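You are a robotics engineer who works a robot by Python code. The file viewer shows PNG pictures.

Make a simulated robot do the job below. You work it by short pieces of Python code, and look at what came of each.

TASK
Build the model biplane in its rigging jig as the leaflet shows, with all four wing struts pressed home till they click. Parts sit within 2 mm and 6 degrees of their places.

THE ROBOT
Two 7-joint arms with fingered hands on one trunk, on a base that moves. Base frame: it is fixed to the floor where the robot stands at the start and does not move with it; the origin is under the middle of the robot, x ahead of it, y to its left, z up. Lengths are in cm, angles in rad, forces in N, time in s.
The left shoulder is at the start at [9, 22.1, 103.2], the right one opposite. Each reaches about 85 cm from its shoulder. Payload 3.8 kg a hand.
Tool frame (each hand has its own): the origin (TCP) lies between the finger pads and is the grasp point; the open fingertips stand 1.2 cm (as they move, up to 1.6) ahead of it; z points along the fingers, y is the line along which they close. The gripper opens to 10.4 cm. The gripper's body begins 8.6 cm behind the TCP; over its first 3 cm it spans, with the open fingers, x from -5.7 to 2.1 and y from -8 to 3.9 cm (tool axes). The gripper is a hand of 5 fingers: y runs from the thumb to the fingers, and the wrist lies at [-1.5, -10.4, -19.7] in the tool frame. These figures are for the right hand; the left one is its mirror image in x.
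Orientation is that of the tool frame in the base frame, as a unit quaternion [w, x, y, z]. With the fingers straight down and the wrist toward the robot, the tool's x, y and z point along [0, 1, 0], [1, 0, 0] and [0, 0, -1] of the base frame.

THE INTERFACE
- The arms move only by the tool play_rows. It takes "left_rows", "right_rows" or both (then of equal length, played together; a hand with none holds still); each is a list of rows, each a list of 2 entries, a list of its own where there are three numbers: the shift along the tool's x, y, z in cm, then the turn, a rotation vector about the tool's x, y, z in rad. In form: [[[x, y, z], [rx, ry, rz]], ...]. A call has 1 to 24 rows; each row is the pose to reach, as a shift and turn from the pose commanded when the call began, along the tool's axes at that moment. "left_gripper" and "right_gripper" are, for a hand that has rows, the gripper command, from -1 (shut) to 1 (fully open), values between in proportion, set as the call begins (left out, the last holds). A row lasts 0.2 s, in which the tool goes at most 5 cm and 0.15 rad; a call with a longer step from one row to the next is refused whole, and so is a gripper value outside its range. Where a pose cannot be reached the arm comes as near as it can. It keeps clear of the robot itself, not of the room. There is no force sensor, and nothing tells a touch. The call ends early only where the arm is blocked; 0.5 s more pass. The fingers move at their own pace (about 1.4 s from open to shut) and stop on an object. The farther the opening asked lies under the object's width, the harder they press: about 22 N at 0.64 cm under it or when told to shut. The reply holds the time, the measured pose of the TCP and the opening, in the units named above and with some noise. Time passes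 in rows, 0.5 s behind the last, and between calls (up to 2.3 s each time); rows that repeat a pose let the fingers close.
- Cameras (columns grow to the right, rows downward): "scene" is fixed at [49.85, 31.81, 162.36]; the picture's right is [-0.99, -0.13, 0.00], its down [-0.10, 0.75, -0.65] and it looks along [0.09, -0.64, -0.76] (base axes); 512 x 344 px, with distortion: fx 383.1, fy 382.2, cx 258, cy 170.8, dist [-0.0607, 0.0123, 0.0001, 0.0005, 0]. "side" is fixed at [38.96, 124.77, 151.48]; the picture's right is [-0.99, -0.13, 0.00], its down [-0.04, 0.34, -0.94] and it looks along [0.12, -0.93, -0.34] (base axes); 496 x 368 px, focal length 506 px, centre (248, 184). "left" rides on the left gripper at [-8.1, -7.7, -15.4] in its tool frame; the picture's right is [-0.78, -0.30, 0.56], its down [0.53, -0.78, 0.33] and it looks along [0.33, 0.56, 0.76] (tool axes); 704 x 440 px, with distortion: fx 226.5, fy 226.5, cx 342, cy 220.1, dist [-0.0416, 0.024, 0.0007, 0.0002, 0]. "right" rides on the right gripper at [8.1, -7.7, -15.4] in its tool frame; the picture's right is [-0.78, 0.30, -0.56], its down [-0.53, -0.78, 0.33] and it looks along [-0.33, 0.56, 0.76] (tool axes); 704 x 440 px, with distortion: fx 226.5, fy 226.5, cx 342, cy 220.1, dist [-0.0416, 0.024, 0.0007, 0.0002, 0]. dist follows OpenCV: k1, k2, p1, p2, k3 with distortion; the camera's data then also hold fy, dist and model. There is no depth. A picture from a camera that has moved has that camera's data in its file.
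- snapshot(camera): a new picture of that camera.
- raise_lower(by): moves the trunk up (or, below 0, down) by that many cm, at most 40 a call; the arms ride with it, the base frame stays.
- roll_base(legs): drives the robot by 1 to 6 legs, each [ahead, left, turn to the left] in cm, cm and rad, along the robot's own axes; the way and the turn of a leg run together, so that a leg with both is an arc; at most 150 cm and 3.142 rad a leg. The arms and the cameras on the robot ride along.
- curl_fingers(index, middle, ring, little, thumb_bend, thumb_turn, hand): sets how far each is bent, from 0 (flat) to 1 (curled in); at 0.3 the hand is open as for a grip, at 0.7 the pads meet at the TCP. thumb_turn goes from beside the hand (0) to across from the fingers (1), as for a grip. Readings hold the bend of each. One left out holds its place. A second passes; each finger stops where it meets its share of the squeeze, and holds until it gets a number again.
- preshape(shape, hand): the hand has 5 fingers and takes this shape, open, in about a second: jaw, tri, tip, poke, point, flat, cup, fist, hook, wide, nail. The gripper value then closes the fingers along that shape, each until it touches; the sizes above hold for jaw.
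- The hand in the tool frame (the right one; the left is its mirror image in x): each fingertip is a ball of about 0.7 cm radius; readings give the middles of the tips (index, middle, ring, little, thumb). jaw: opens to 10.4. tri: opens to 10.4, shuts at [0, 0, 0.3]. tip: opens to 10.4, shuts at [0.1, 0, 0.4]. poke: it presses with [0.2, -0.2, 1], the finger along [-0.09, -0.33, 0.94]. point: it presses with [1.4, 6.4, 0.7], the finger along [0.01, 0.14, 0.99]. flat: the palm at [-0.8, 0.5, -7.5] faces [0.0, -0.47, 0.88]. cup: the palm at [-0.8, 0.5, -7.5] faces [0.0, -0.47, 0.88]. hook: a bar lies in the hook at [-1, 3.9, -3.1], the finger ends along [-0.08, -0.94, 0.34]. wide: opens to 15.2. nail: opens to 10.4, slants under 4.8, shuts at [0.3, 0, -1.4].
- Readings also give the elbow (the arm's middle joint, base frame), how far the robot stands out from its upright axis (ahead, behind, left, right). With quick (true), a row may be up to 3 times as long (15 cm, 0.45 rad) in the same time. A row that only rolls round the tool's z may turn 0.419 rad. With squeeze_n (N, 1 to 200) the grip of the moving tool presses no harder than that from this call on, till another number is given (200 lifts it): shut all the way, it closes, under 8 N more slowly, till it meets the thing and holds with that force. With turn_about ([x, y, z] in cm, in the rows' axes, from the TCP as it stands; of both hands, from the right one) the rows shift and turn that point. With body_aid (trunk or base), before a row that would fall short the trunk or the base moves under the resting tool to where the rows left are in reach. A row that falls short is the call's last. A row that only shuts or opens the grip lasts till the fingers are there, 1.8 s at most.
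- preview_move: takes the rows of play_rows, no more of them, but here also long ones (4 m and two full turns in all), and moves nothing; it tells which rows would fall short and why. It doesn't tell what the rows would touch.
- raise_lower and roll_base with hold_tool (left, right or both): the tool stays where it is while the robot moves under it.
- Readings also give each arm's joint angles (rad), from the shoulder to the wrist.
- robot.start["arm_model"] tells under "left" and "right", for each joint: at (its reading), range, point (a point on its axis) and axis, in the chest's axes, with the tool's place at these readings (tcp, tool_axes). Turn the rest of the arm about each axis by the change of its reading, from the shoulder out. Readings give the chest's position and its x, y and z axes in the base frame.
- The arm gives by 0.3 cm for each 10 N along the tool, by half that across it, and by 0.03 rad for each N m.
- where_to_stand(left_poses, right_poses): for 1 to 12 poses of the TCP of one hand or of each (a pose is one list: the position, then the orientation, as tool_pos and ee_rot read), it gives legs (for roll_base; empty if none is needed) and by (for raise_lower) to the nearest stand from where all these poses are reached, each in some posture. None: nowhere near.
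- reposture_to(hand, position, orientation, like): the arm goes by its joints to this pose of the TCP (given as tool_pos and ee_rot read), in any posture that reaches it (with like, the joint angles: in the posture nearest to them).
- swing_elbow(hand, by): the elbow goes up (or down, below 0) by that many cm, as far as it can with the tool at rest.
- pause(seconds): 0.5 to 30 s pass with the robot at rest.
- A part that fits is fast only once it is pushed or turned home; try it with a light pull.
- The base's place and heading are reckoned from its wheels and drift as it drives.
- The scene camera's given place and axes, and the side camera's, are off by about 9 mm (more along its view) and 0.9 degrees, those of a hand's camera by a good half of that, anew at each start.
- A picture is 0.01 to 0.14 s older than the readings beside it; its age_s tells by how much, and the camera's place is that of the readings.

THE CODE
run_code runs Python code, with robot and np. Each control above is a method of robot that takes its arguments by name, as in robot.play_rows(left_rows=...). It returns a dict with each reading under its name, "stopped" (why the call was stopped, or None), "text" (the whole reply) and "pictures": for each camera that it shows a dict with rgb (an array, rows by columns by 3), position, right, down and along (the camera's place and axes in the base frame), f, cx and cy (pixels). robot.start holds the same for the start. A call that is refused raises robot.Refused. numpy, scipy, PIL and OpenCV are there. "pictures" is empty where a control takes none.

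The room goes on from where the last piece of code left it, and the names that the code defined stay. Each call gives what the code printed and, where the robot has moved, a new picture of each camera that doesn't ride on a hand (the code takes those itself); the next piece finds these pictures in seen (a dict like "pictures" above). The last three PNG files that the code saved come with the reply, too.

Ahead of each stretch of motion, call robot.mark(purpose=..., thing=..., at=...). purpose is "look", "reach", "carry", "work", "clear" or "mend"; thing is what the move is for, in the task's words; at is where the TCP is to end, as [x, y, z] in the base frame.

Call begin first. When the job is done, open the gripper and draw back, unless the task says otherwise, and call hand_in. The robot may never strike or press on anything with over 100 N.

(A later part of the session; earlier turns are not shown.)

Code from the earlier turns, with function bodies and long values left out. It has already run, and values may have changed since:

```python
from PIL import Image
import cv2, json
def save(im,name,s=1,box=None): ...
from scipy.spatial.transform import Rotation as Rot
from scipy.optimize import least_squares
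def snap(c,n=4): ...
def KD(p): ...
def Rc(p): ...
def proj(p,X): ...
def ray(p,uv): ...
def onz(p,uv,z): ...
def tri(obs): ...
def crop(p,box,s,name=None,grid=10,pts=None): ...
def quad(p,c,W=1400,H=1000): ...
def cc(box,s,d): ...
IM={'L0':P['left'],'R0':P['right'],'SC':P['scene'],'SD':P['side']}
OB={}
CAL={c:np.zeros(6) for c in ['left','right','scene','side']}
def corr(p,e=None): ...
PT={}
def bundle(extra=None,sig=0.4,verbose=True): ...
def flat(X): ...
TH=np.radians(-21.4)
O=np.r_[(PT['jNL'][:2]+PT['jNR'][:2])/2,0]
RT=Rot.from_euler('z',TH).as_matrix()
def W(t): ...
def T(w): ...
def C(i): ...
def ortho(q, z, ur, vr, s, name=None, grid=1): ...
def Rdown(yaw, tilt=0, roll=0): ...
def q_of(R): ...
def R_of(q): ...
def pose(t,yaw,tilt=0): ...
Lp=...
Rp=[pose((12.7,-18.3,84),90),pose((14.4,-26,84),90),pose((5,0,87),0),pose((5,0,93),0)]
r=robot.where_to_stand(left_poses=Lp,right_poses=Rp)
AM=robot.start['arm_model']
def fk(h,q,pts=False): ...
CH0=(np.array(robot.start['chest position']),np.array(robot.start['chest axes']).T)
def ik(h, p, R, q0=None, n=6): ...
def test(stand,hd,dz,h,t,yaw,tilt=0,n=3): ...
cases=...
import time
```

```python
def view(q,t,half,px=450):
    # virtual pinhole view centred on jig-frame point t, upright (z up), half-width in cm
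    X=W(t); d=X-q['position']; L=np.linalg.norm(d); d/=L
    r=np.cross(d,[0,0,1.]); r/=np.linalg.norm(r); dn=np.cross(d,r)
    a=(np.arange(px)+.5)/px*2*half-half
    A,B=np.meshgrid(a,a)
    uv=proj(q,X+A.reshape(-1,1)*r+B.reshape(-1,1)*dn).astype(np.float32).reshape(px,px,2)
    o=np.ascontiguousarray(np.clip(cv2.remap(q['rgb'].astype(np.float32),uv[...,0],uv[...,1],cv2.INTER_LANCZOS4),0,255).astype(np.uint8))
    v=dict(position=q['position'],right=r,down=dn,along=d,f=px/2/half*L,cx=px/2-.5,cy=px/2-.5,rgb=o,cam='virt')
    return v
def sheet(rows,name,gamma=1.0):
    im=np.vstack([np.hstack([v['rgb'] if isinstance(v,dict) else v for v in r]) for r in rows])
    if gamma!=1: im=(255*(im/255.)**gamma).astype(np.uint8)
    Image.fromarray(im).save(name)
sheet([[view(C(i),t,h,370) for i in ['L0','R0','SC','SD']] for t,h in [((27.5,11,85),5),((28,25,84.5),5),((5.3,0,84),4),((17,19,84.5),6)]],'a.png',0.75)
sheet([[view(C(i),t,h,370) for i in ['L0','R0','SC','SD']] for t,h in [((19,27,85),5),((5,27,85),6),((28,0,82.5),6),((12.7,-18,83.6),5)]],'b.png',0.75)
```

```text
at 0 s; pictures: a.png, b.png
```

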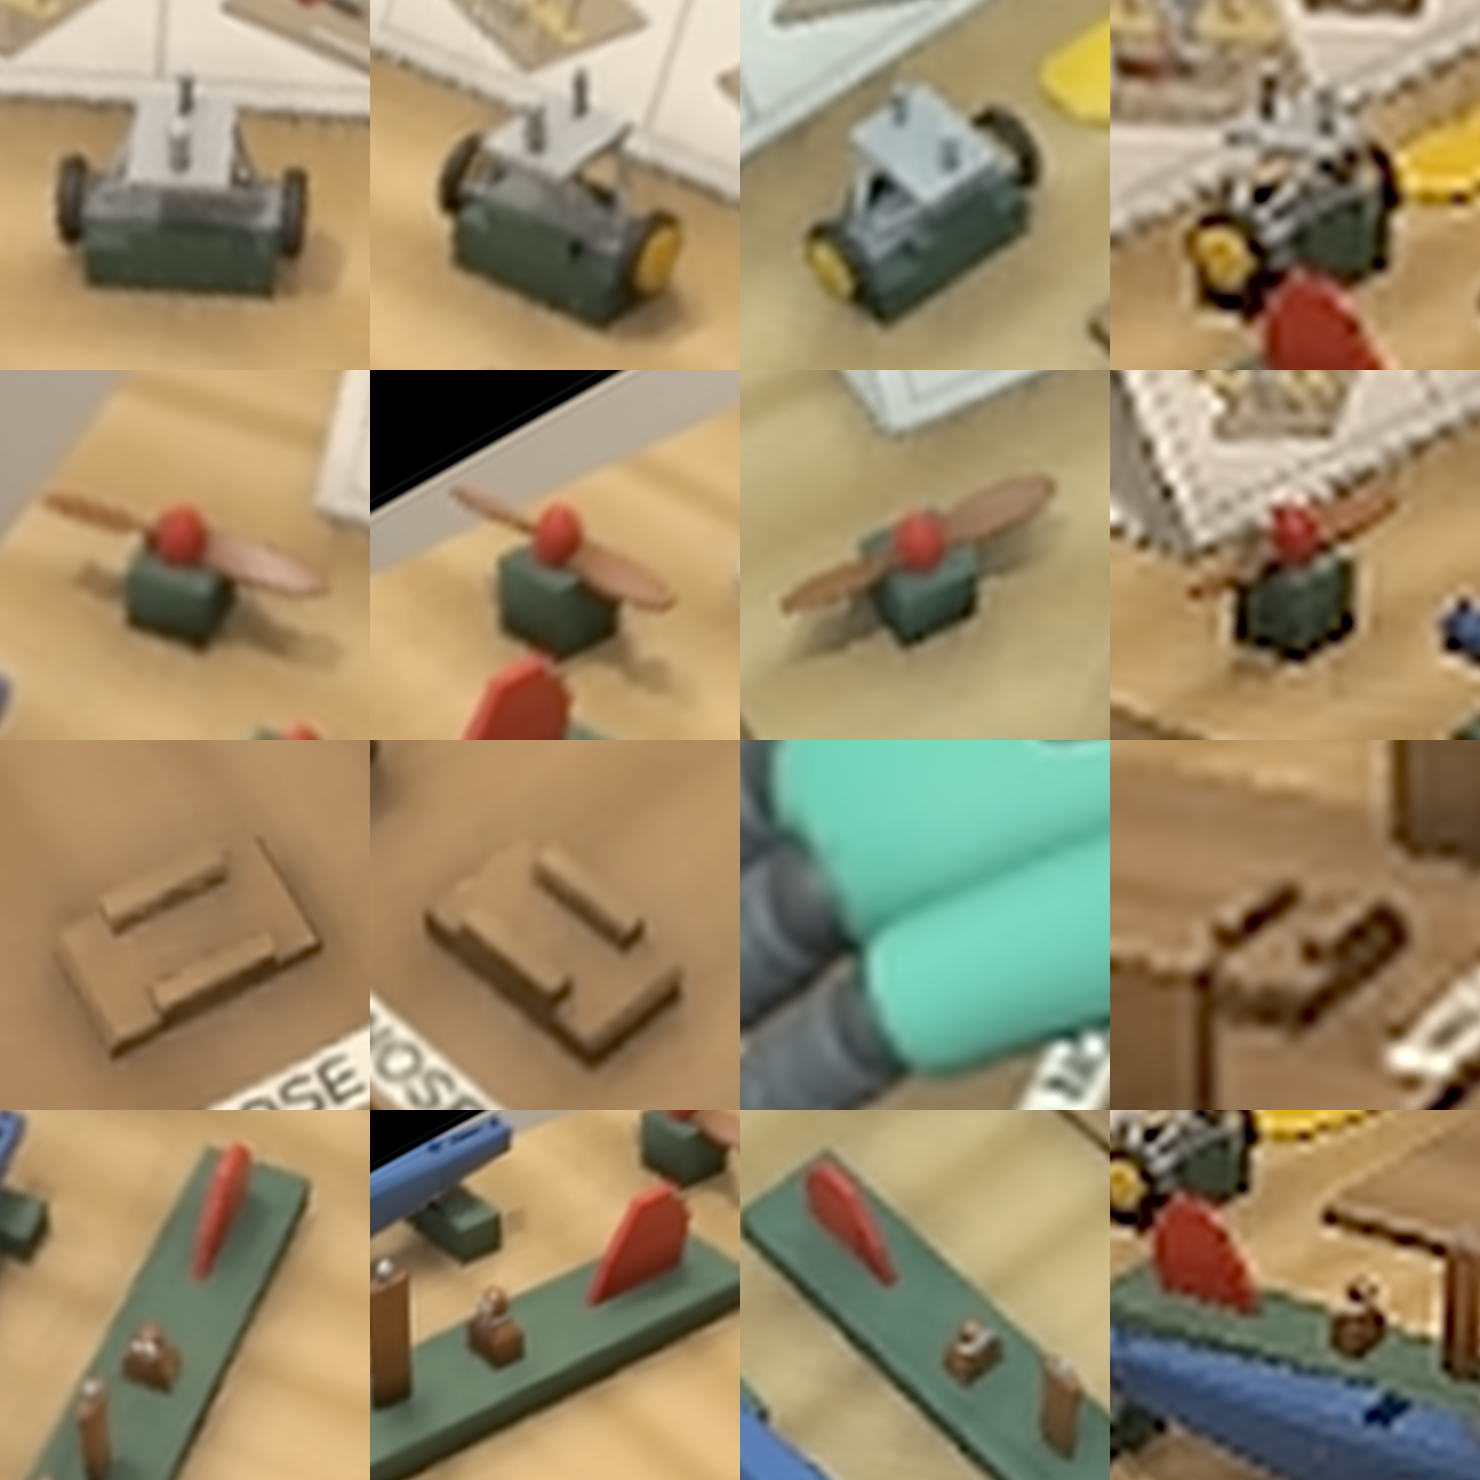

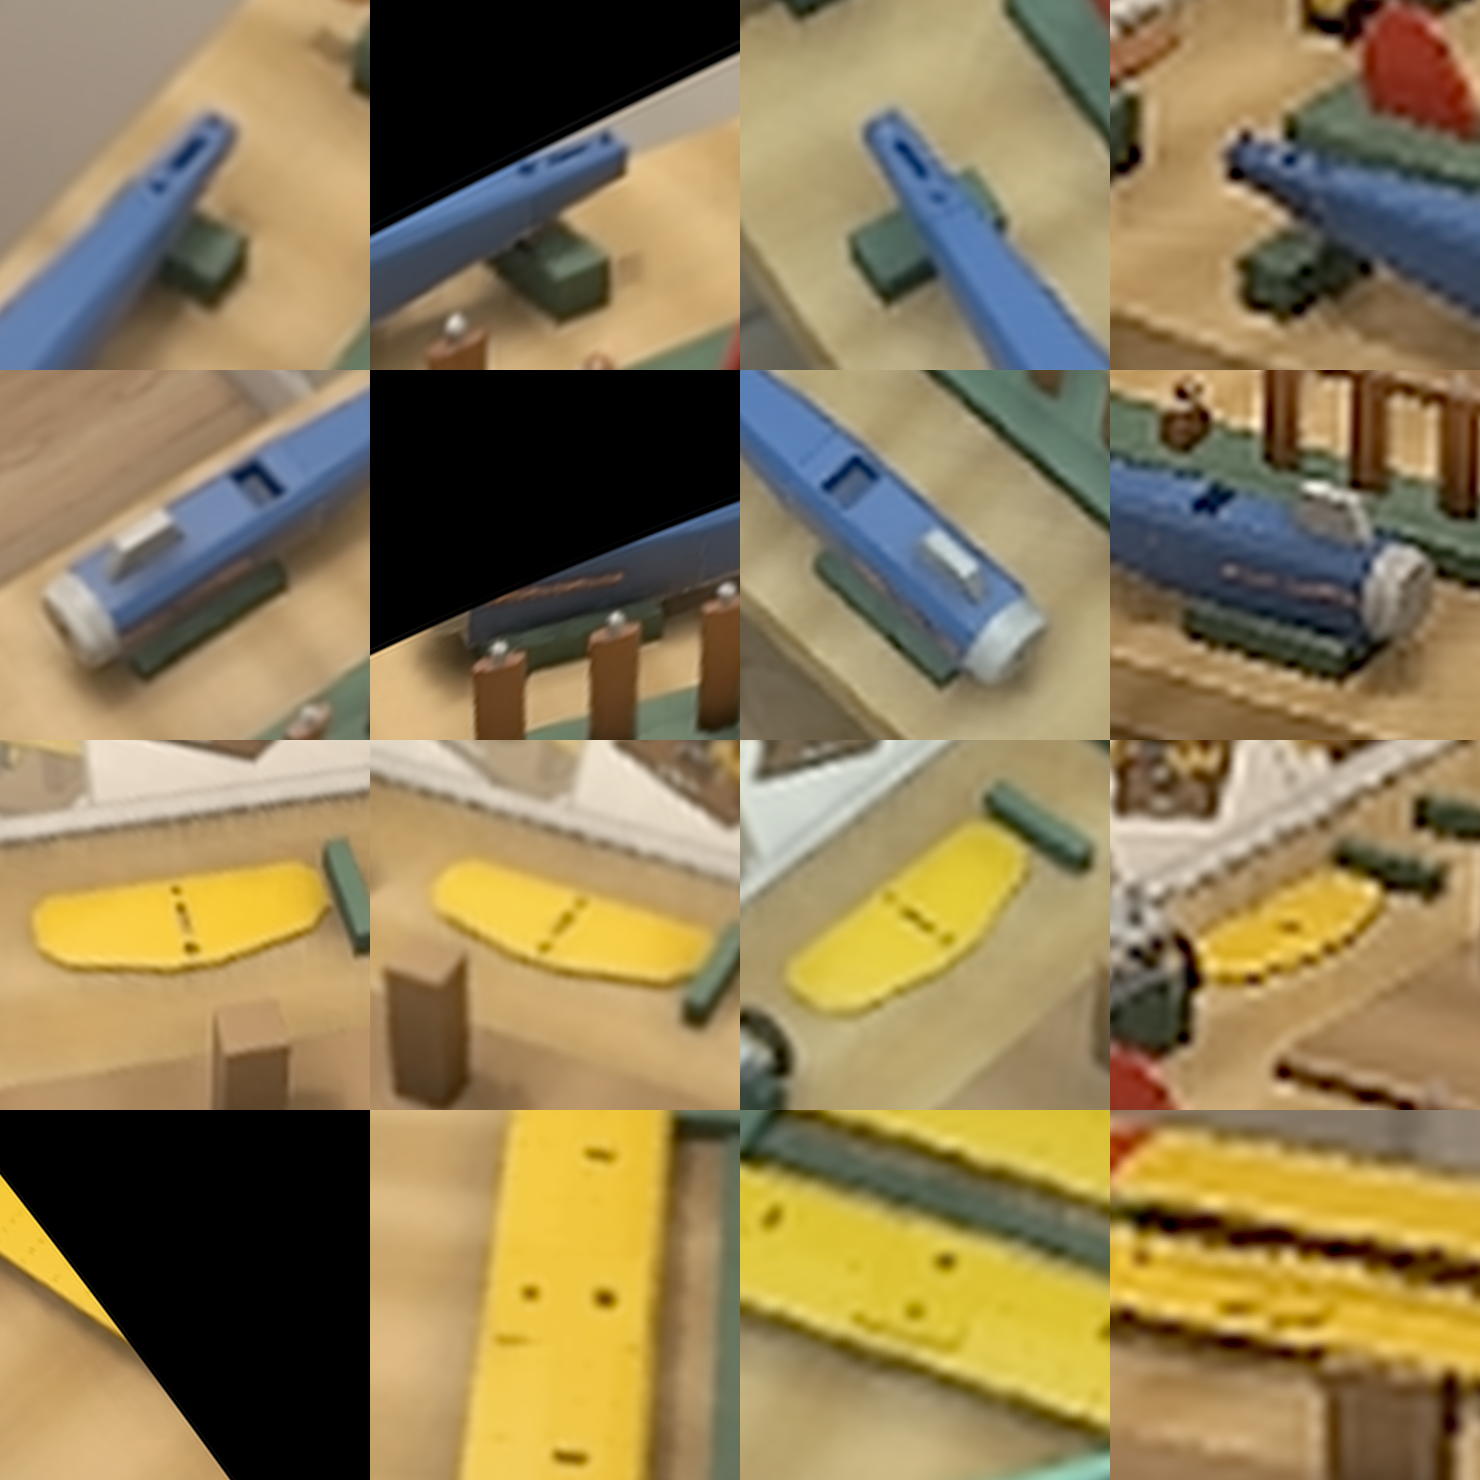

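```python
for i in range(3):
    r=robot.snapshot(camera='left'); print(r['pictures']['left']['position'],r['pictures']['left']['along'],r['taken'] if i==0 else '')
d=W((-42,1,0))[:2]-np.array([-0.07,0.15]); th=TH
A=np.array([[np.sin(th),-(1-np.cos(th))],[1-np.cos(th),np.sin(th)]])/th
al=np.linalg.solve(A,d); print(al)
robot.mark(purpose='reach',thing='undercarriage',at=[float(v) for v in W((7.8,-3.5,110))])
r=robot.roll_base(legs=[[float(al[0]),float(al[1]),float(th)]]); print(r['text'])
LAST=r
IM['L1']=snap('left',8);IM['R1']=snap('right',8);IM['SC1']=snap('scene',8)
save(IM['L1'],'l.png',2);save(IM['R1'],'r.png',2)
```

```text
[ 42.16 -12.82 125.31] [ 0.556  0.334 -0.761] 
[ 42.16 -12.82 125.31] [ 0.556  0.334 -0.761] 
[ 42.16 -12.82 125.31] [ 0.556  0.334 -0.761] 
[10.676 -5.507]
clock: 2.2
left_tool_pos: [53.51, -29.7, 109.79]
left_ee_rot: [-0.001, 0.826, 0.563, 0.0]
left_grip_width: 10.39
left_shape: jaw
left_bend: [0.3, 0.3, 0.3, 0.3, 0.3, 0.97]
left_fingertips: [[-0.61, 5.8, 0.26], [1.08, 5.83, 0.33], [2.85, 5.93, 0.02], [4.34, 5.66, -1.9], [-0.04, -5.92, 0.19]]
left_joint angles: [2.101, 0.168, -1.035, 1.602, 1.147, -2.011, 1.23]
left_elbow: [52.29, 2.08, 111.7]
right_tool_pos: [24.32, -61.77, 106.0]
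right_ee_rot: [0.0, 0.827, 0.562, 0.001]
right_grip_width: 10.37
right_shape: jaw
right_bend: [0.3, 0.3, 0.3, 0.3, 0.3, 0.97]
right_fingertips: [[0.64, 5.85, 0.34], [-1.1, 5.94, 0.41], [-2.74, 5.87, -0.08], [-4.27, 5.74, -1.88], [-0.09, -5.94, 0.13]]
right_joint angles: [1.365, 2.358, -0.616, 2.084, 2.19, -1.225, -0.01]
right_elbow: [-13.72, -45.39, 114.6]
trunk travel left (down, up): [-12.5, 33.1]
robot x, y, heading: [8.94, -7.22, -0.376]
stands out: [57.4, 38.7, 35.1, 51.4]
chest position: [13.77, -9.13, 104.33]
chest axes: [[0.8925, -0.3519, -0.2821], [0.3667, 0.9303, -0.0002], [0.2625, -0.1033, 0.9594]]
at 2 s; pictures: scene, side, l.png, r.png
```

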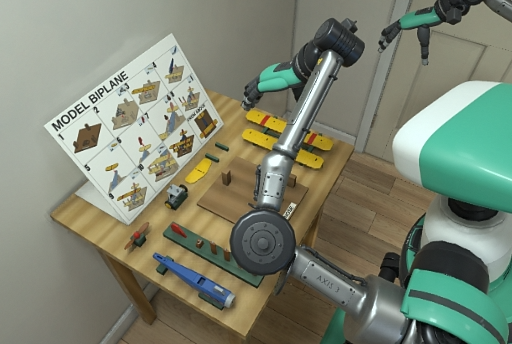

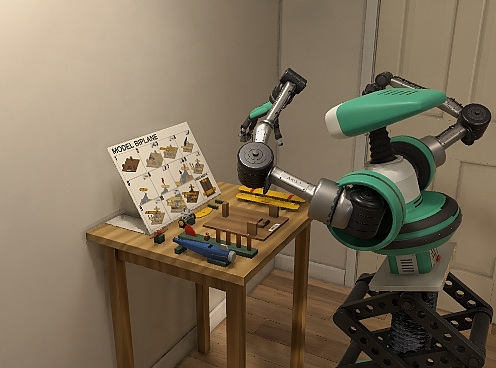

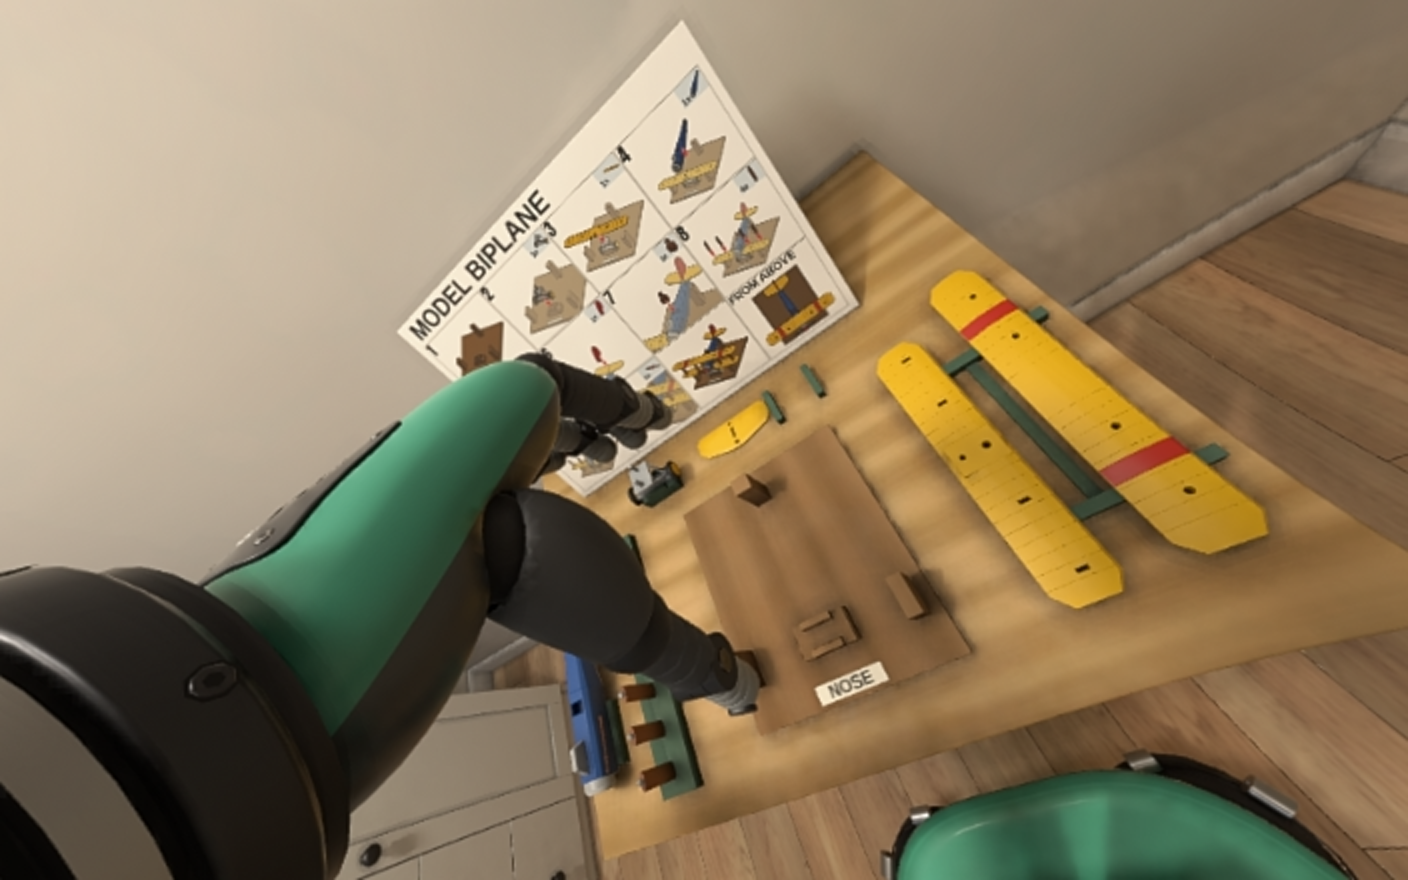

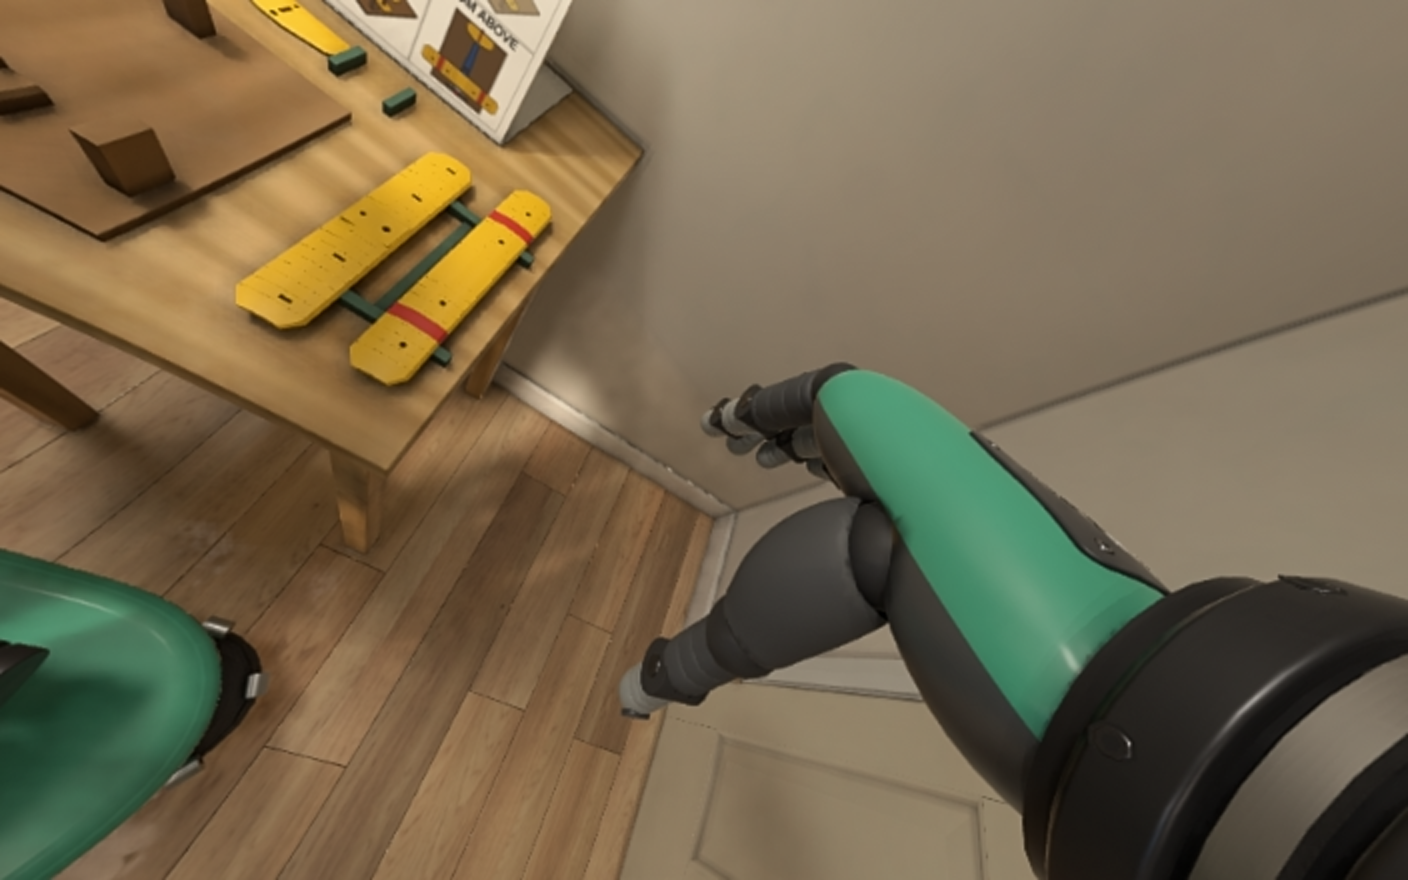

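```python
def gray(im): return im.astype(np.float32).mean(2)
def patch(q,X,e1,e2,half,n):
    a=np.linspace(-half,half,n); A,B=np.meshgrid(a,a)
    uv=proj(q,X+A.reshape(-1,1)*e1+B.reshape(-1,1)*e2).astype(np.float32).reshape(n,n,2)
    h,w=q['rgb'].shape[:2]
    ok=(uv[...,0].min()>0)&(uv[...,1].min()>0)&(uv[...,0].max()<w-1)&(uv[...,1].max()<h-1)&((X-q['position'])@q['along']>0)
    return cv2.remap(q['rgb'].astype(np.float32),uv[...,0],uv[...,1],cv2.INTER_CUBIC),ok
def match(qa,Xa,qb,half=0.8,srch=0.6,e1=None,e2=None,res=0.04):
    if e1 is None: e1,e2=RT[:,0],RT[:,1]
    n=int(half/res)*2+1; m=n+2*int(srch/res)
    a,oka=patch(qa,Xa,e1,e2,(n-1)/2*res,n); b,okb=patch(qb,Xa,e1,e2,(m-1)/2*res,m)
    if not(oka and okb): return None,0
    c=cv2.matchTemplate(b,a,cv2.TM_CCOEFF_NORMED); _,mx,_,(x,y)=cv2.minMaxLoc(c)
    if x in(0,c.shape[1]-1) or y in (0,c.shape[0]-1): return None,0
    dx=0.5*(c[y,x-1]-c[y,x+1])/(c[y,x-1]-2*mx+c[y,x+1]); dy=0.5*(c[y-1,x]-c[y+1,x])/(c[y-1,x]-2*mx+c[y+1,x])
    k=(c.shape[0]-1)/2
    return proj(qb,Xa+(x+dx-k)*res*e1+(y+dy-k)*res*e2)[0],mx
OB['L1']=cc((0,0),2,dict(jNR=(972,652),jFR=(831,425),jFL=(683,514),jNL=(762,737),lTL=(397,329),lTR=(682,20),lBR=(859,305),lBL=(584,497),h1=(1082,568),h2=(1024,500),h3=(942,402),h4=(906,360),c1=(962,457),c2=(986,445),u1=(1189,490),u2=(1115,426),u3=(1016,336),u4=(972,296),nFL=(815,688),nFR=(880,662),nNR=(889,678),nNL=(823,705)))
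OB['R1']=cc((0,0),2,dict(jNR=(102,236),jFR=(351,115),lBR=(502,143),h1=(286,299),h2=(339,257),h3=(417,197),h4=(451,171),c1=(363,213),c2=(386,229),u1=(403,345),u2=(443,303),u3=(500,242),u4=(528,214)))
OB['R0'].update(cc((40,0),4.2,dict(h1=(975,985))))
OB['SC'].update(cc((100,90),5.5,dict(u4=(872,139),u3=(958,173))))
DRIFT=np.zeros(3); EP0={'L0','R0'}
def drift(q,d):
    R=Rot.from_euler('z',d[2]).as_matrix(); q=dict(q); c=np.array([55,-25,0.])
    q['position']=R@(q['position']-c)+c+np.r_[d[:2],0]
    for k in('right','down','along'): q[k]=R@q[k]
    return q
def C(i):
    p=IM[i] if isinstance(i,str) else i
    q=corr(p,CAL[p['cam']]+p.get('own',0))
    return drift(q,DRIFT) if (isinstance(i,str) and i in EP0) else q
from scipy.sparse import lil_matrix
def bundle(extra=None,sig=0.35,verbose=True,own=(.05,.002)):
    names=sorted({k for o in OB.values() for k in o if sum(k in o2 for o2 in OB.values())>=2})
    cams=list(CAL); hand=[i for i in OB if IM[i]['cam'] in('left','right')]
    X0=[PT[n] if n in PT else tri([(C(i),OB[i][n]) for i in OB if n in OB[i]])[0] for n in names]
    idx={n:i for i,n in enumerate(names)}
    def un(x):
        return {c:x[6*i:6*i+6] for i,c in enumerate(cams)},{h:x[27+6*i:33+6*i] for i,h in enumerate(hand)},x[27+6*len(hand):].reshape(-1,3),x[24:27]
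    pre={i:([k for k in o if k in idx]) for i,o in OB.items()}
    pre={i:(ks,[idx[k] for k in ks],np.array([OB[i][k] for k in ks])) for i,ks in pre.items() if ks}
    def f(x,rep=False):
        Cc,H,X,D=un(x); r=[]
        for i,(ks,ii,uv) in pre.items():
            q=corr(IM[i],Cc[IM[i]['cam']]+(H[i] if i in H else 0))
            if i in EP0: q=drift(q,D)
            d=proj(q,X[ii])-uv
            if rep: print(i,'n',len(ks),'rms %.2f'%np.sqrt((d**2).mean()),{k:np.round(v,1).tolist() for k,v in zip(ks,d) if abs(v).max()>0.9},H.get(i,''))
            r.append(d.ravel()/sig)
        for c in cams:
            s=1 if c in('scene','side') else 0.55
            r.append(Cc[c]/(s*np.array([.5,.5,.7,.009,.009,.009])))
        r.append(D/np.array([.4,.4,.006]))
        for h in hand: r.append(H[h]/np.array([own[0]]*3+[own[1]]*3))
        if extra: r.append(np.array(extra({n:X[idx[n]] for n in names})))
        return np.concatenate(r)
    x0=np.r_[np.concatenate([CAL[c] for c in cams]),DRIFT,np.concatenate([IM[h].get('own',np.zeros(6)) for h in hand]),np.ravel(X0)]
    s=least_squares(f,x0,loss='soft_l1',f_scale=2,x_scale='jac',max_nfev=25)
    Cc,H,X,D=un(s.x); CAL.update(Cc); PT.update({n:X[idx[n]] for n in names}); DRIFT[:]=D
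    for h in hand: IM[h]['own']=H[h]
    if verbose: f(s.x,True); print(CAL,DRIFT)
    return s
def reframe():
    global TH,O,RT
    a=PT['jFL']+PT['jFR']-PT['jNL']-PT['jNR']; b=PT['jNL']+PT['jFL']-PT['jNR']-PT['jFR']
    d=a[:2]+np.array([b[1],-b[0]]); TH=np.arctan2(d[1],d[0]); RT=Rot.from_euler('z',TH).as_matrix()
    c=(PT['jFL']+PT['jFR']+PT['jNL']+PT['jNR'])/4; O=c-11.25*RT[:,0]; O[2]=0
    print('frame',np.degrees(TH),O)
s=bundle(flat); reframe()
for k,v in PT.items(): print(k,T(v))
def toolfromcam(p):
    # nominal tool pose from the camera's given pose
    sg=1 if p['cam']=='right' else -1
    return None
for i,rd in [('L0',robot.start),('L1',LAST),('R0',robot.start),('R1',LAST)]:
    p=IM[i];h=p['cam']; R=R_of(rd[h+'_ee_rot']); print(i,(p['position']-rd[h+'_tool_pos'])@R,(Rc(p)@R).ravel())
```

```text
L0 n 16 rms 0.29 {'jFR': [0.3, 1.2]} [-0.015  0.022  0.004  0.     0.001  0.   ]
R0 n 24 rms 0.24 {} [ 0.013  0.002  0.018 -0.    -0.002 -0.   ]
SC n 24 rms 0.17 {} 
SD n 13 rms 0.20 {} 
L1 n 22 rms 0.29 {'jFR': [-1.0, -0.1], 'jFL': [0.4, 1.1]} [ 0.017 -0.022  0.002 -0.001 -0.002 -0.   ]
R1 n 13 rms 0.25 {} [-0.013 -0.011 -0.019  0.001  0.003 -0.001]
{'left': array([ 0.052,  0.012,  0.427, -0.004, -0.003, -0.002]), 'right': array([-0.014, -0.286, -0.074,  0.001,  0.007, -0.009]), 'scene': array([ 0.657, -0.745,  0.337,  0.008,  0.004,  0.015]), 'side': array([ 0.227,  0.104, -0.528,  0.002, -0.006,  0.   ])} [0.101 0.637 0.007]
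frame -21.298996350485815 [ 48.141 -22.89    0.   ]
c1 [ 12.706 -17.107  83.931]
c2 [ 12.676 -19.103  83.912]
h2 [  7.685 -18.603  83.91 ]
h3 [ 17.739 -18.63   83.956]
h4 [ 23.203 -18.625  83.96 ]
jFL [22.461  9.462 82.784]
jFR [22.42  -9.467 82.773]
jNL [ 0.034  9.444 82.759]
jNR [ 0.086 -9.439 82.75 ]
lBL [33.249 23.153 82.635]
lBR [ 32.776 -18.916  82.665]
lTL [ 48.18   22.832 108.765]
lTR [ 47.646 -18.956 108.765]
nFL [ 1.826  3.087 82.789]
nFR [ 1.812 -2.976 82.79 ]
nNL [ 0.464  3.065 82.777]
nNR [ 0.495 -3.016 82.781]
s1 [ 0.056 19.103 88.538]
s2 [ 3.54  19.019 88.521]
s3 [ 7.037 19.073 88.528]
s4 [10.545 19.06  88.525]
spin [27.999 25.034 85.409]
tNL [-4.894 31.042 82.064]
u1 [  3.962 -26.333  83.751]
u2 [  9.483 -26.323  83.816]
h1 [  2.197 -18.609  83.758]
u3 [ 19.395 -26.286  83.975]
u4 [ 24.991 -26.313  84.02 ]
L0 [ -8.3   -7.68 -15.43] [-0.776 -0.296  0.557  0.535 -0.777  0.333  0.334  0.556  0.761]
L1 [ -7.898  -7.65  -15.546] [-0.776 -0.296  0.558  0.536 -0.776  0.334  0.334  0.557  0.76 ]
R0 [  8.1   -7.64 -15.44] [-0.775  0.297 -0.557 -0.535 -0.777  0.331 -0.335  0.555  0.761]
R1 [  8.075  -7.795 -15.605] [-0.773  0.299 -0.559 -0.539 -0.775  0.331 -0.334  0.557  0.76 ]
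at 2 s; pictures: none, as the robot has not moved
```

```python
CAMR={'right':np.array([[-0.7755,0.2965,-0.557],[-0.535,-0.777,0.332],[-0.334,0.556,0.761]])}
CAMR['left']=np.array([[-0.7755,-0.2965,0.557],[0.535,-0.777,0.332],[0.334,0.556,0.761]])
for h in CAMR:
    u,s_,v=np.linalg.svd(CAMR[h]); CAMR[h]=u@v
CAMP={'right':np.array([8.1,-7.7,-15.42]),'left':np.array([-8.1,-7.7,-15.42])}
def tool(p):
    h=p['cam']; R=Rc(p).T@CAMR[h]
    return p['position']-R@CAMP[h],R
def meas(h):
    p=dict(robot.snapshot(camera=h)['pictures'][h]); p['cam']=h
    return tool(p)
def ypr(R):
    # jig-frame yaw, tilt, roll as in Rdown
    M=RT.T@R@np.array([[0,1,0],[1,0,0],[0,0,-1.]])
    e=Rot.from_matrix(M).as_euler('ZYX',degrees=True); return e
def show(h):
    p,R=meas(h); print(h,'T',T(p),'ypr',ypr(R)); return p,R
CMD={h:meas(h) for h in('left','right')}
from scipy.interpolate import PchipInterpolator
from scipy.spatial.transform import Slerp
def path(p0,R0,wps,step=3.5,astep=0.13,n=None):
    ps=[p0]+[W(w[0]) for w in wps]; Rs=[R0]+[RT@w[1] for w in wps]
    L=[0]
    for i in range(1,len(ps)):
        L.append(L[-1]+max(np.linalg.norm(ps[i]-ps[i-1])/step,Rot.from_matrix(Rs[i-1].T@Rs[i]).magnitude()/astep,1e-3))
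    L=np.array(L); f=PchipInterpolator(L,np.array(ps)); sl=Slerp(L,Rot.from_matrix(Rs))
    if n is None: n=int(min(24,np.ceil(L[-1]*1.12+ (1 if L[-1]>2 else 0))))
    w=np.ones(n)
    if n>=5: w[0]=0.6;w[-1]=0.45;w[-2]=0.85
    s=np.minimum(np.cumsum(w)/w.sum()*L[-1],L[-1])
    return f(s),sl(s).as_matrix()
def rows_of(p0,R0,ps,Rs):
    return [[[round(float(v),4) for v in (p-p0)@R0],[round(float(v),5) for v in Rot.from_matrix(R0.T@R).as_rotvec()]] for p,R in zip(ps,Rs)]
LOG=[]
def go(left=None,right=None,step=3.5,astep=0.13,n=None,lg=None,rg=None,sq=None,free=True,prev=False,hold=0,quiet=False,**kw):
    global LAST
    a={};pl={}
    hs=[(h,w) for h,w in(('left',left),('right',right)) if w is not None]
    if n is None: n=max(len(path(*CMD[h],w,step,astep)[0]) for h,w in hs)
    for h,w in hs:
        ps,Rs=path(*CMD[h],w,step,astep,n); pl[h]=(ps[-1],Rs[-1]); rw=rows_of(*CMD[h],ps,Rs); a[h+'_rows']=rw+[rw[-1]]*hold
    if prev:
        r=robot.preview_move(**a); print(n,r['text']); return r
    if lg is not None: a['left_gripper']=float(lg)
    if rg is not None: a['right_gripper']=float(rg)
    if sq is not None: a['squeeze_n']=sq
    r=robot.play_rows(**a,**kw); LAST=r
    if r['stopped']: print('STOPPED',r['stopped'])
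    for h,w in hs:
        p,R=meas(h)
        if not quiet: print(h,'T',T(p),'ypr',ypr(R),'err',(p-pl[h][0])@RT,np.degrees(Rot.from_matrix(R@pl[h][1].T).as_rotvec()@RT),'w',r[h+'_grip_width'],'q',r[h+'_joint angles'])
        CMD[h]=(p,R) if (free or r['stopped']) else pl[h]
        LOG.append((r['clock'],h,p,R,r[h+'_tool_pos'],r[h+'_ee_rot'],r[h+'_joint angles'],r['chest position'],r['chest axes']))
    return r
def G(w): return float(np.clip(w/10.4*2-1,-1,1))
def mark(p,thing,t): robot.mark(purpose=p,thing=thing,at=[round(float(v),1) for v in W(t)])
show('left');show('right')
mark('reach','undercarriage',(27,11,94))
r=robot.preshape(shape='tri',hand='left'); print(r['text'])
go(left=[((26,11,94),Rdown(0))],prev=True)
```

```text
left T [  7.561  -4.194 109.933] ypr [-0.172 -0.019  0.071]
right T [ -8.131 -44.915 106.21 ] ypr [-0.116 -0.098 -0.046]
clock: 3.1
left_tool_pos: [53.52, -29.73, 109.77]
left_ee_rot: [-0.001, 0.826, 0.563, 0.0]
left_grip_width: 10.18
left_shape: tri
left_bend: [0.31, 0.3, 0.93, 0.93, 0.3, 0.97]
left_fingertips: [[-0.73, 5.75, 0.36], [0.85, 5.89, 0.35], [2.45, -0.72, -5.25], [3.67, -0.88, -5.69], [-0.04, -5.92, 0.19]]
left_joint angles: [2.101, 0.168, -1.037, 1.602, 1.147, -2.011, 1.23]
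left_elbow: [52.09, 2.21, 111.62]
right_tool_pos: [24.33, -61.81, 105.97]
right_ee_rot: [0.0, 0.827, 0.562, 0.001]
right_grip_width: 10.37
right_shape: jaw
right_bend: [0.3, 0.3, 0.3, 0.3, 0.3, 0.97]
right_fingertips: [[0.64, 5.85, 0.34], [-1.1, 5.94, 0.41], [-2.74, 5.87, -0.08], [-4.27, 5.74, -1.88], [-0.09, -5.94, 0.13]]
right_joint angles: [1.365, 2.358, -0.616, 2.084, 2.19, -1.225, -0.01]
right_elbow: [-13.72, -45.39, 114.6]
trunk travel left (down, up): [-12.5, 33.1]
robot x, y, heading: [8.93, -7.22, -0.376]
stands out: [57.4, 38.7, 35.1, 51.4]
chest position: [13.78, -9.16, 104.32]
chest axes: [[0.8925, -0.3517, -0.2824], [0.3666, 0.9304, 0.0001], [0.2627, -0.1036, 0.9593]]
11 every row is in reach
left fingertips at the last pose, as now bent (base frame): [[81.4, -25.1, 93.6], [82.1, -23.6, 93.5], [76.5, -19.7, 99.2], [76.8, -18.5, 99.6], [70.8, -20.1, 93.7]]
at 3 s; pictures: scene, side
```

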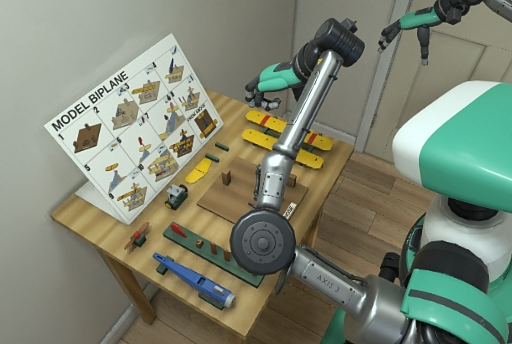

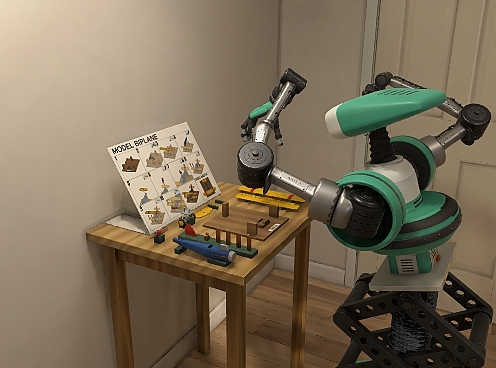

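```python
Lw=[((26.5,11,93.5),Rdown(0))]; Rw=[((12.7,-18.1,93),Rdown(90))]
r=go(left=Lw,right=Rw,prev=True)
if 'every row is in reach' in r['text']:
    go(left=Lw,right=Rw,lg=G(6.2),rg=G(7.2))
    print(LAST['left_fingertips'],LAST['right_fingertips'],LAST['left_elbow'],LAST['right_elbow'],LAST['chest position'])
    IM['L2']=snap('left',8);IM['R2']=snap('right',8)
    save(IM['L2'],'l.png',2);save(IM['R2'],'r.png',2)
```

```text
15 every row is in reach
left fingertips at the last pose, as now bent (base frame): [[81.8, -25.3, 93.1], [82.6, -23.8, 93.0], [77.0, -19.9, 98.7], [77.2, -18.7, 99.1], [71.2, -20.3, 93.2]]
right fingertips at the last pose, as now bent (base frame): [[54.9, -38.7, 92.6], [56.6, -39.3, 92.5], [58.2, -39.9, 92.9], [59.5, -40.6, 94.8], [51.2, -49.9, 92.7]]
left T [26.305 10.586 93.608] ypr [-0.167  0.113  0.026] err [-0.195 -0.414  0.108] [ 0.026  0.113 -0.167] w 6.15 q [1.887, 0.536, -1.326, 1.414, 1.066, -1.407, 0.855]
right T [ 12.628 -18.083  92.952] ypr [89.967 -0.018  0.358] err [-0.072  0.017 -0.048] [ 0.018  0.358 -0.033] w 7.45 q [1.408, 0.717, -0.616, 1.527, 1.705, -1.777, -0.831]
[[-0.91, 3.85, 0.4], [0.95, 3.82, 0.38], [2.55, -0.68, -5.51], [3.59, -0.88, -6.23], [-0.03, -3.93, 0.31]] [[0.65, 4.37, 0.4], [-1.03, 4.24, 0.36], [-2.73, 4.38, 0.02], [-4.31, 4.48, -1.3], [-0.1, -4.36, 0.34]] [54.59, 11.77, 104.54] [23.2, -55.79, 95.24] [13.76, -9.16, 104.36]
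at 7 s; pictures: scene, side, l.png, r.png
```

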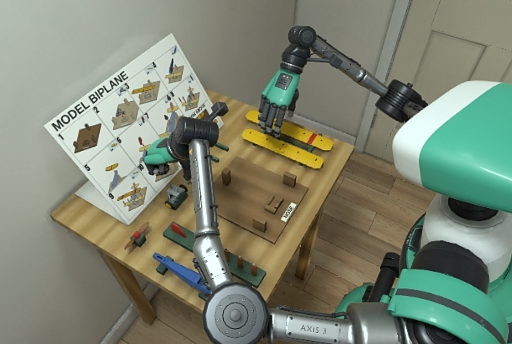

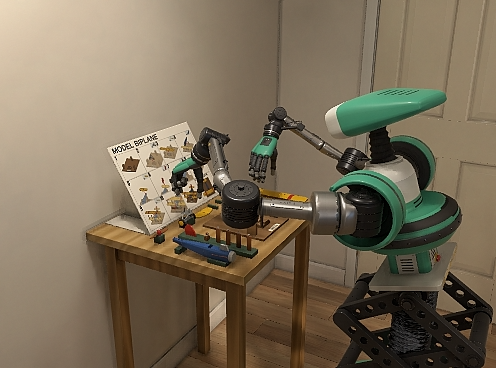

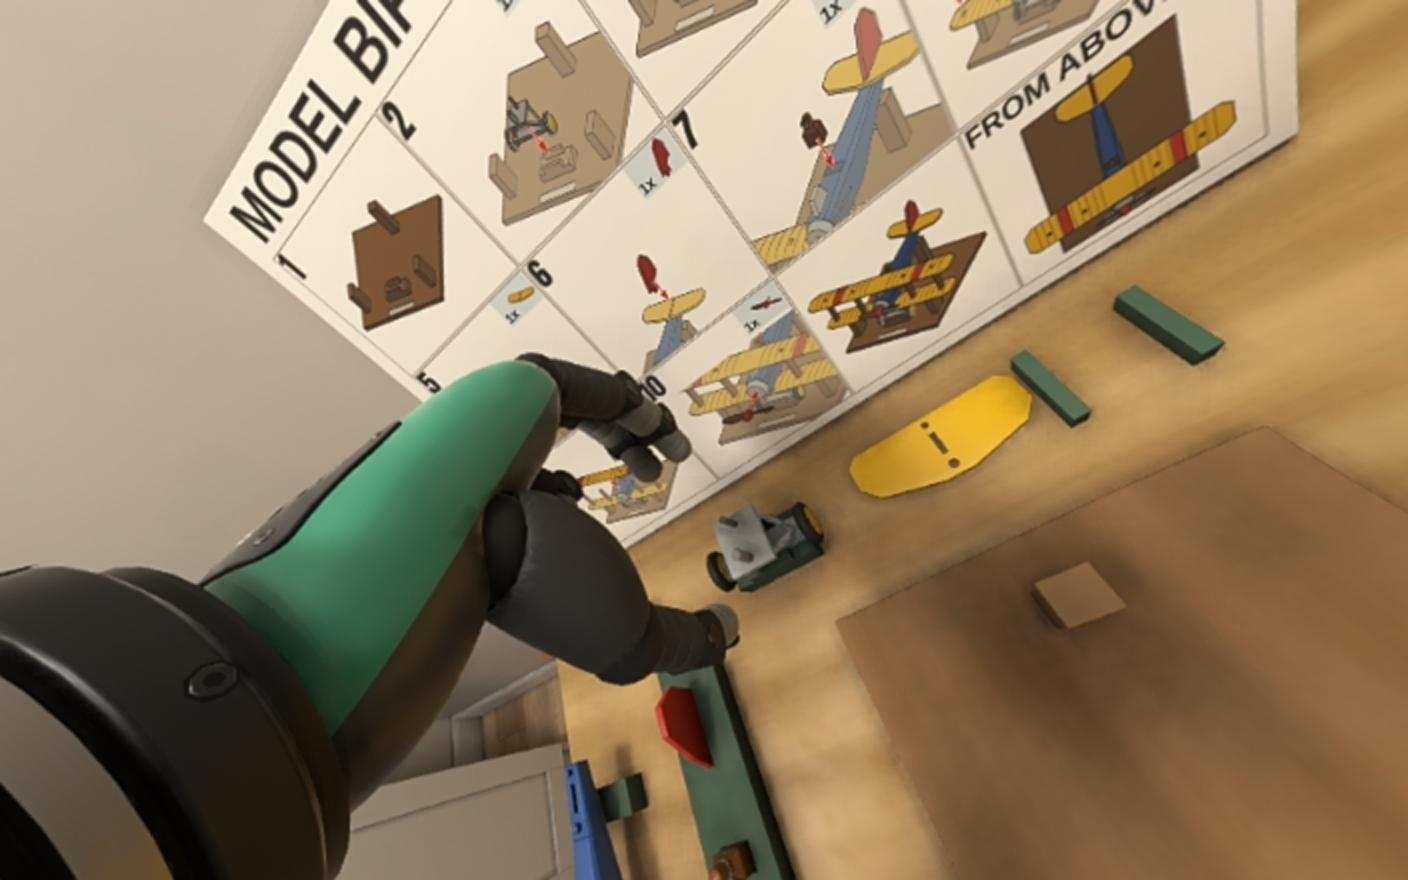

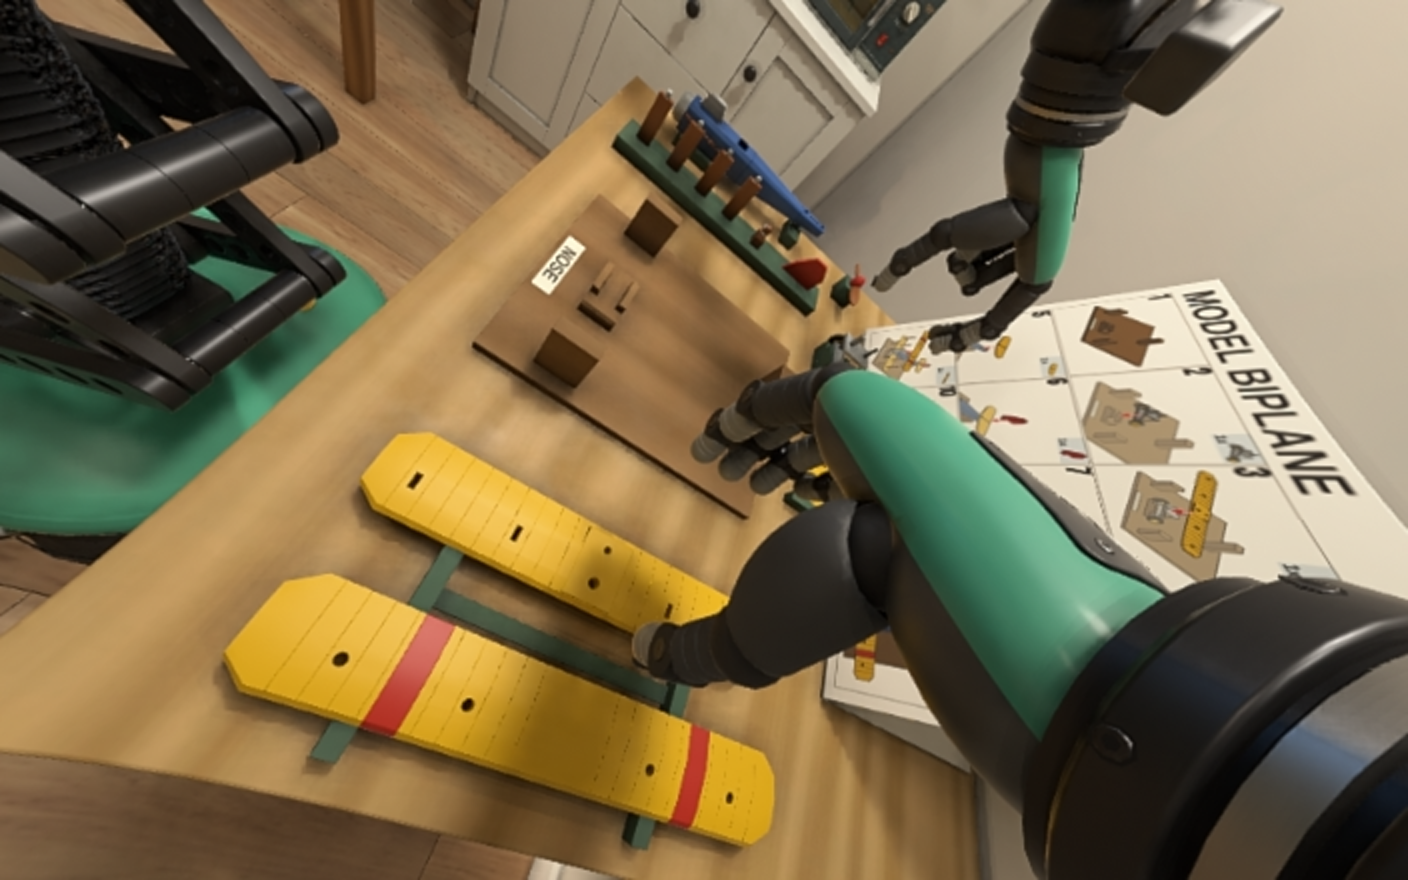

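```python
def plane(q,X0,e1,e2,w,h,s):
    A,B=np.meshgrid((np.arange(int(w*s))+.5)/s,(np.arange(int(h*s))+.5)/s)
    uv=proj(q,X0+A.reshape(-1,1)*e1+B.reshape(-1,1)*e2).astype(np.float32).reshape(*A.shape,2)
    return np.ascontiguousarray(np.clip(cv2.remap(q['rgb'].astype(np.float32),uv[...,0],uv[...,1],cv2.INTER_LANCZOS4),0,255).astype(np.uint8))
le1=PT['lTR']-PT['lTL']; le1/=np.linalg.norm(le1); le2=PT['lBL']-PT['lTL']; le2/=np.linalg.norm(le2)
Image.fromarray(plane(C('L2'),PT['lTL'],le1,le2,42,30,38)).save('a.png')
crop(IM['L2'],(340,235,430,305),14,'b.png',5)
crop(IM['R2'],(220,80,360,210),10,'c.png',10)
```

```text
at 7 s; pictures: a.png, b.png, c.png
```

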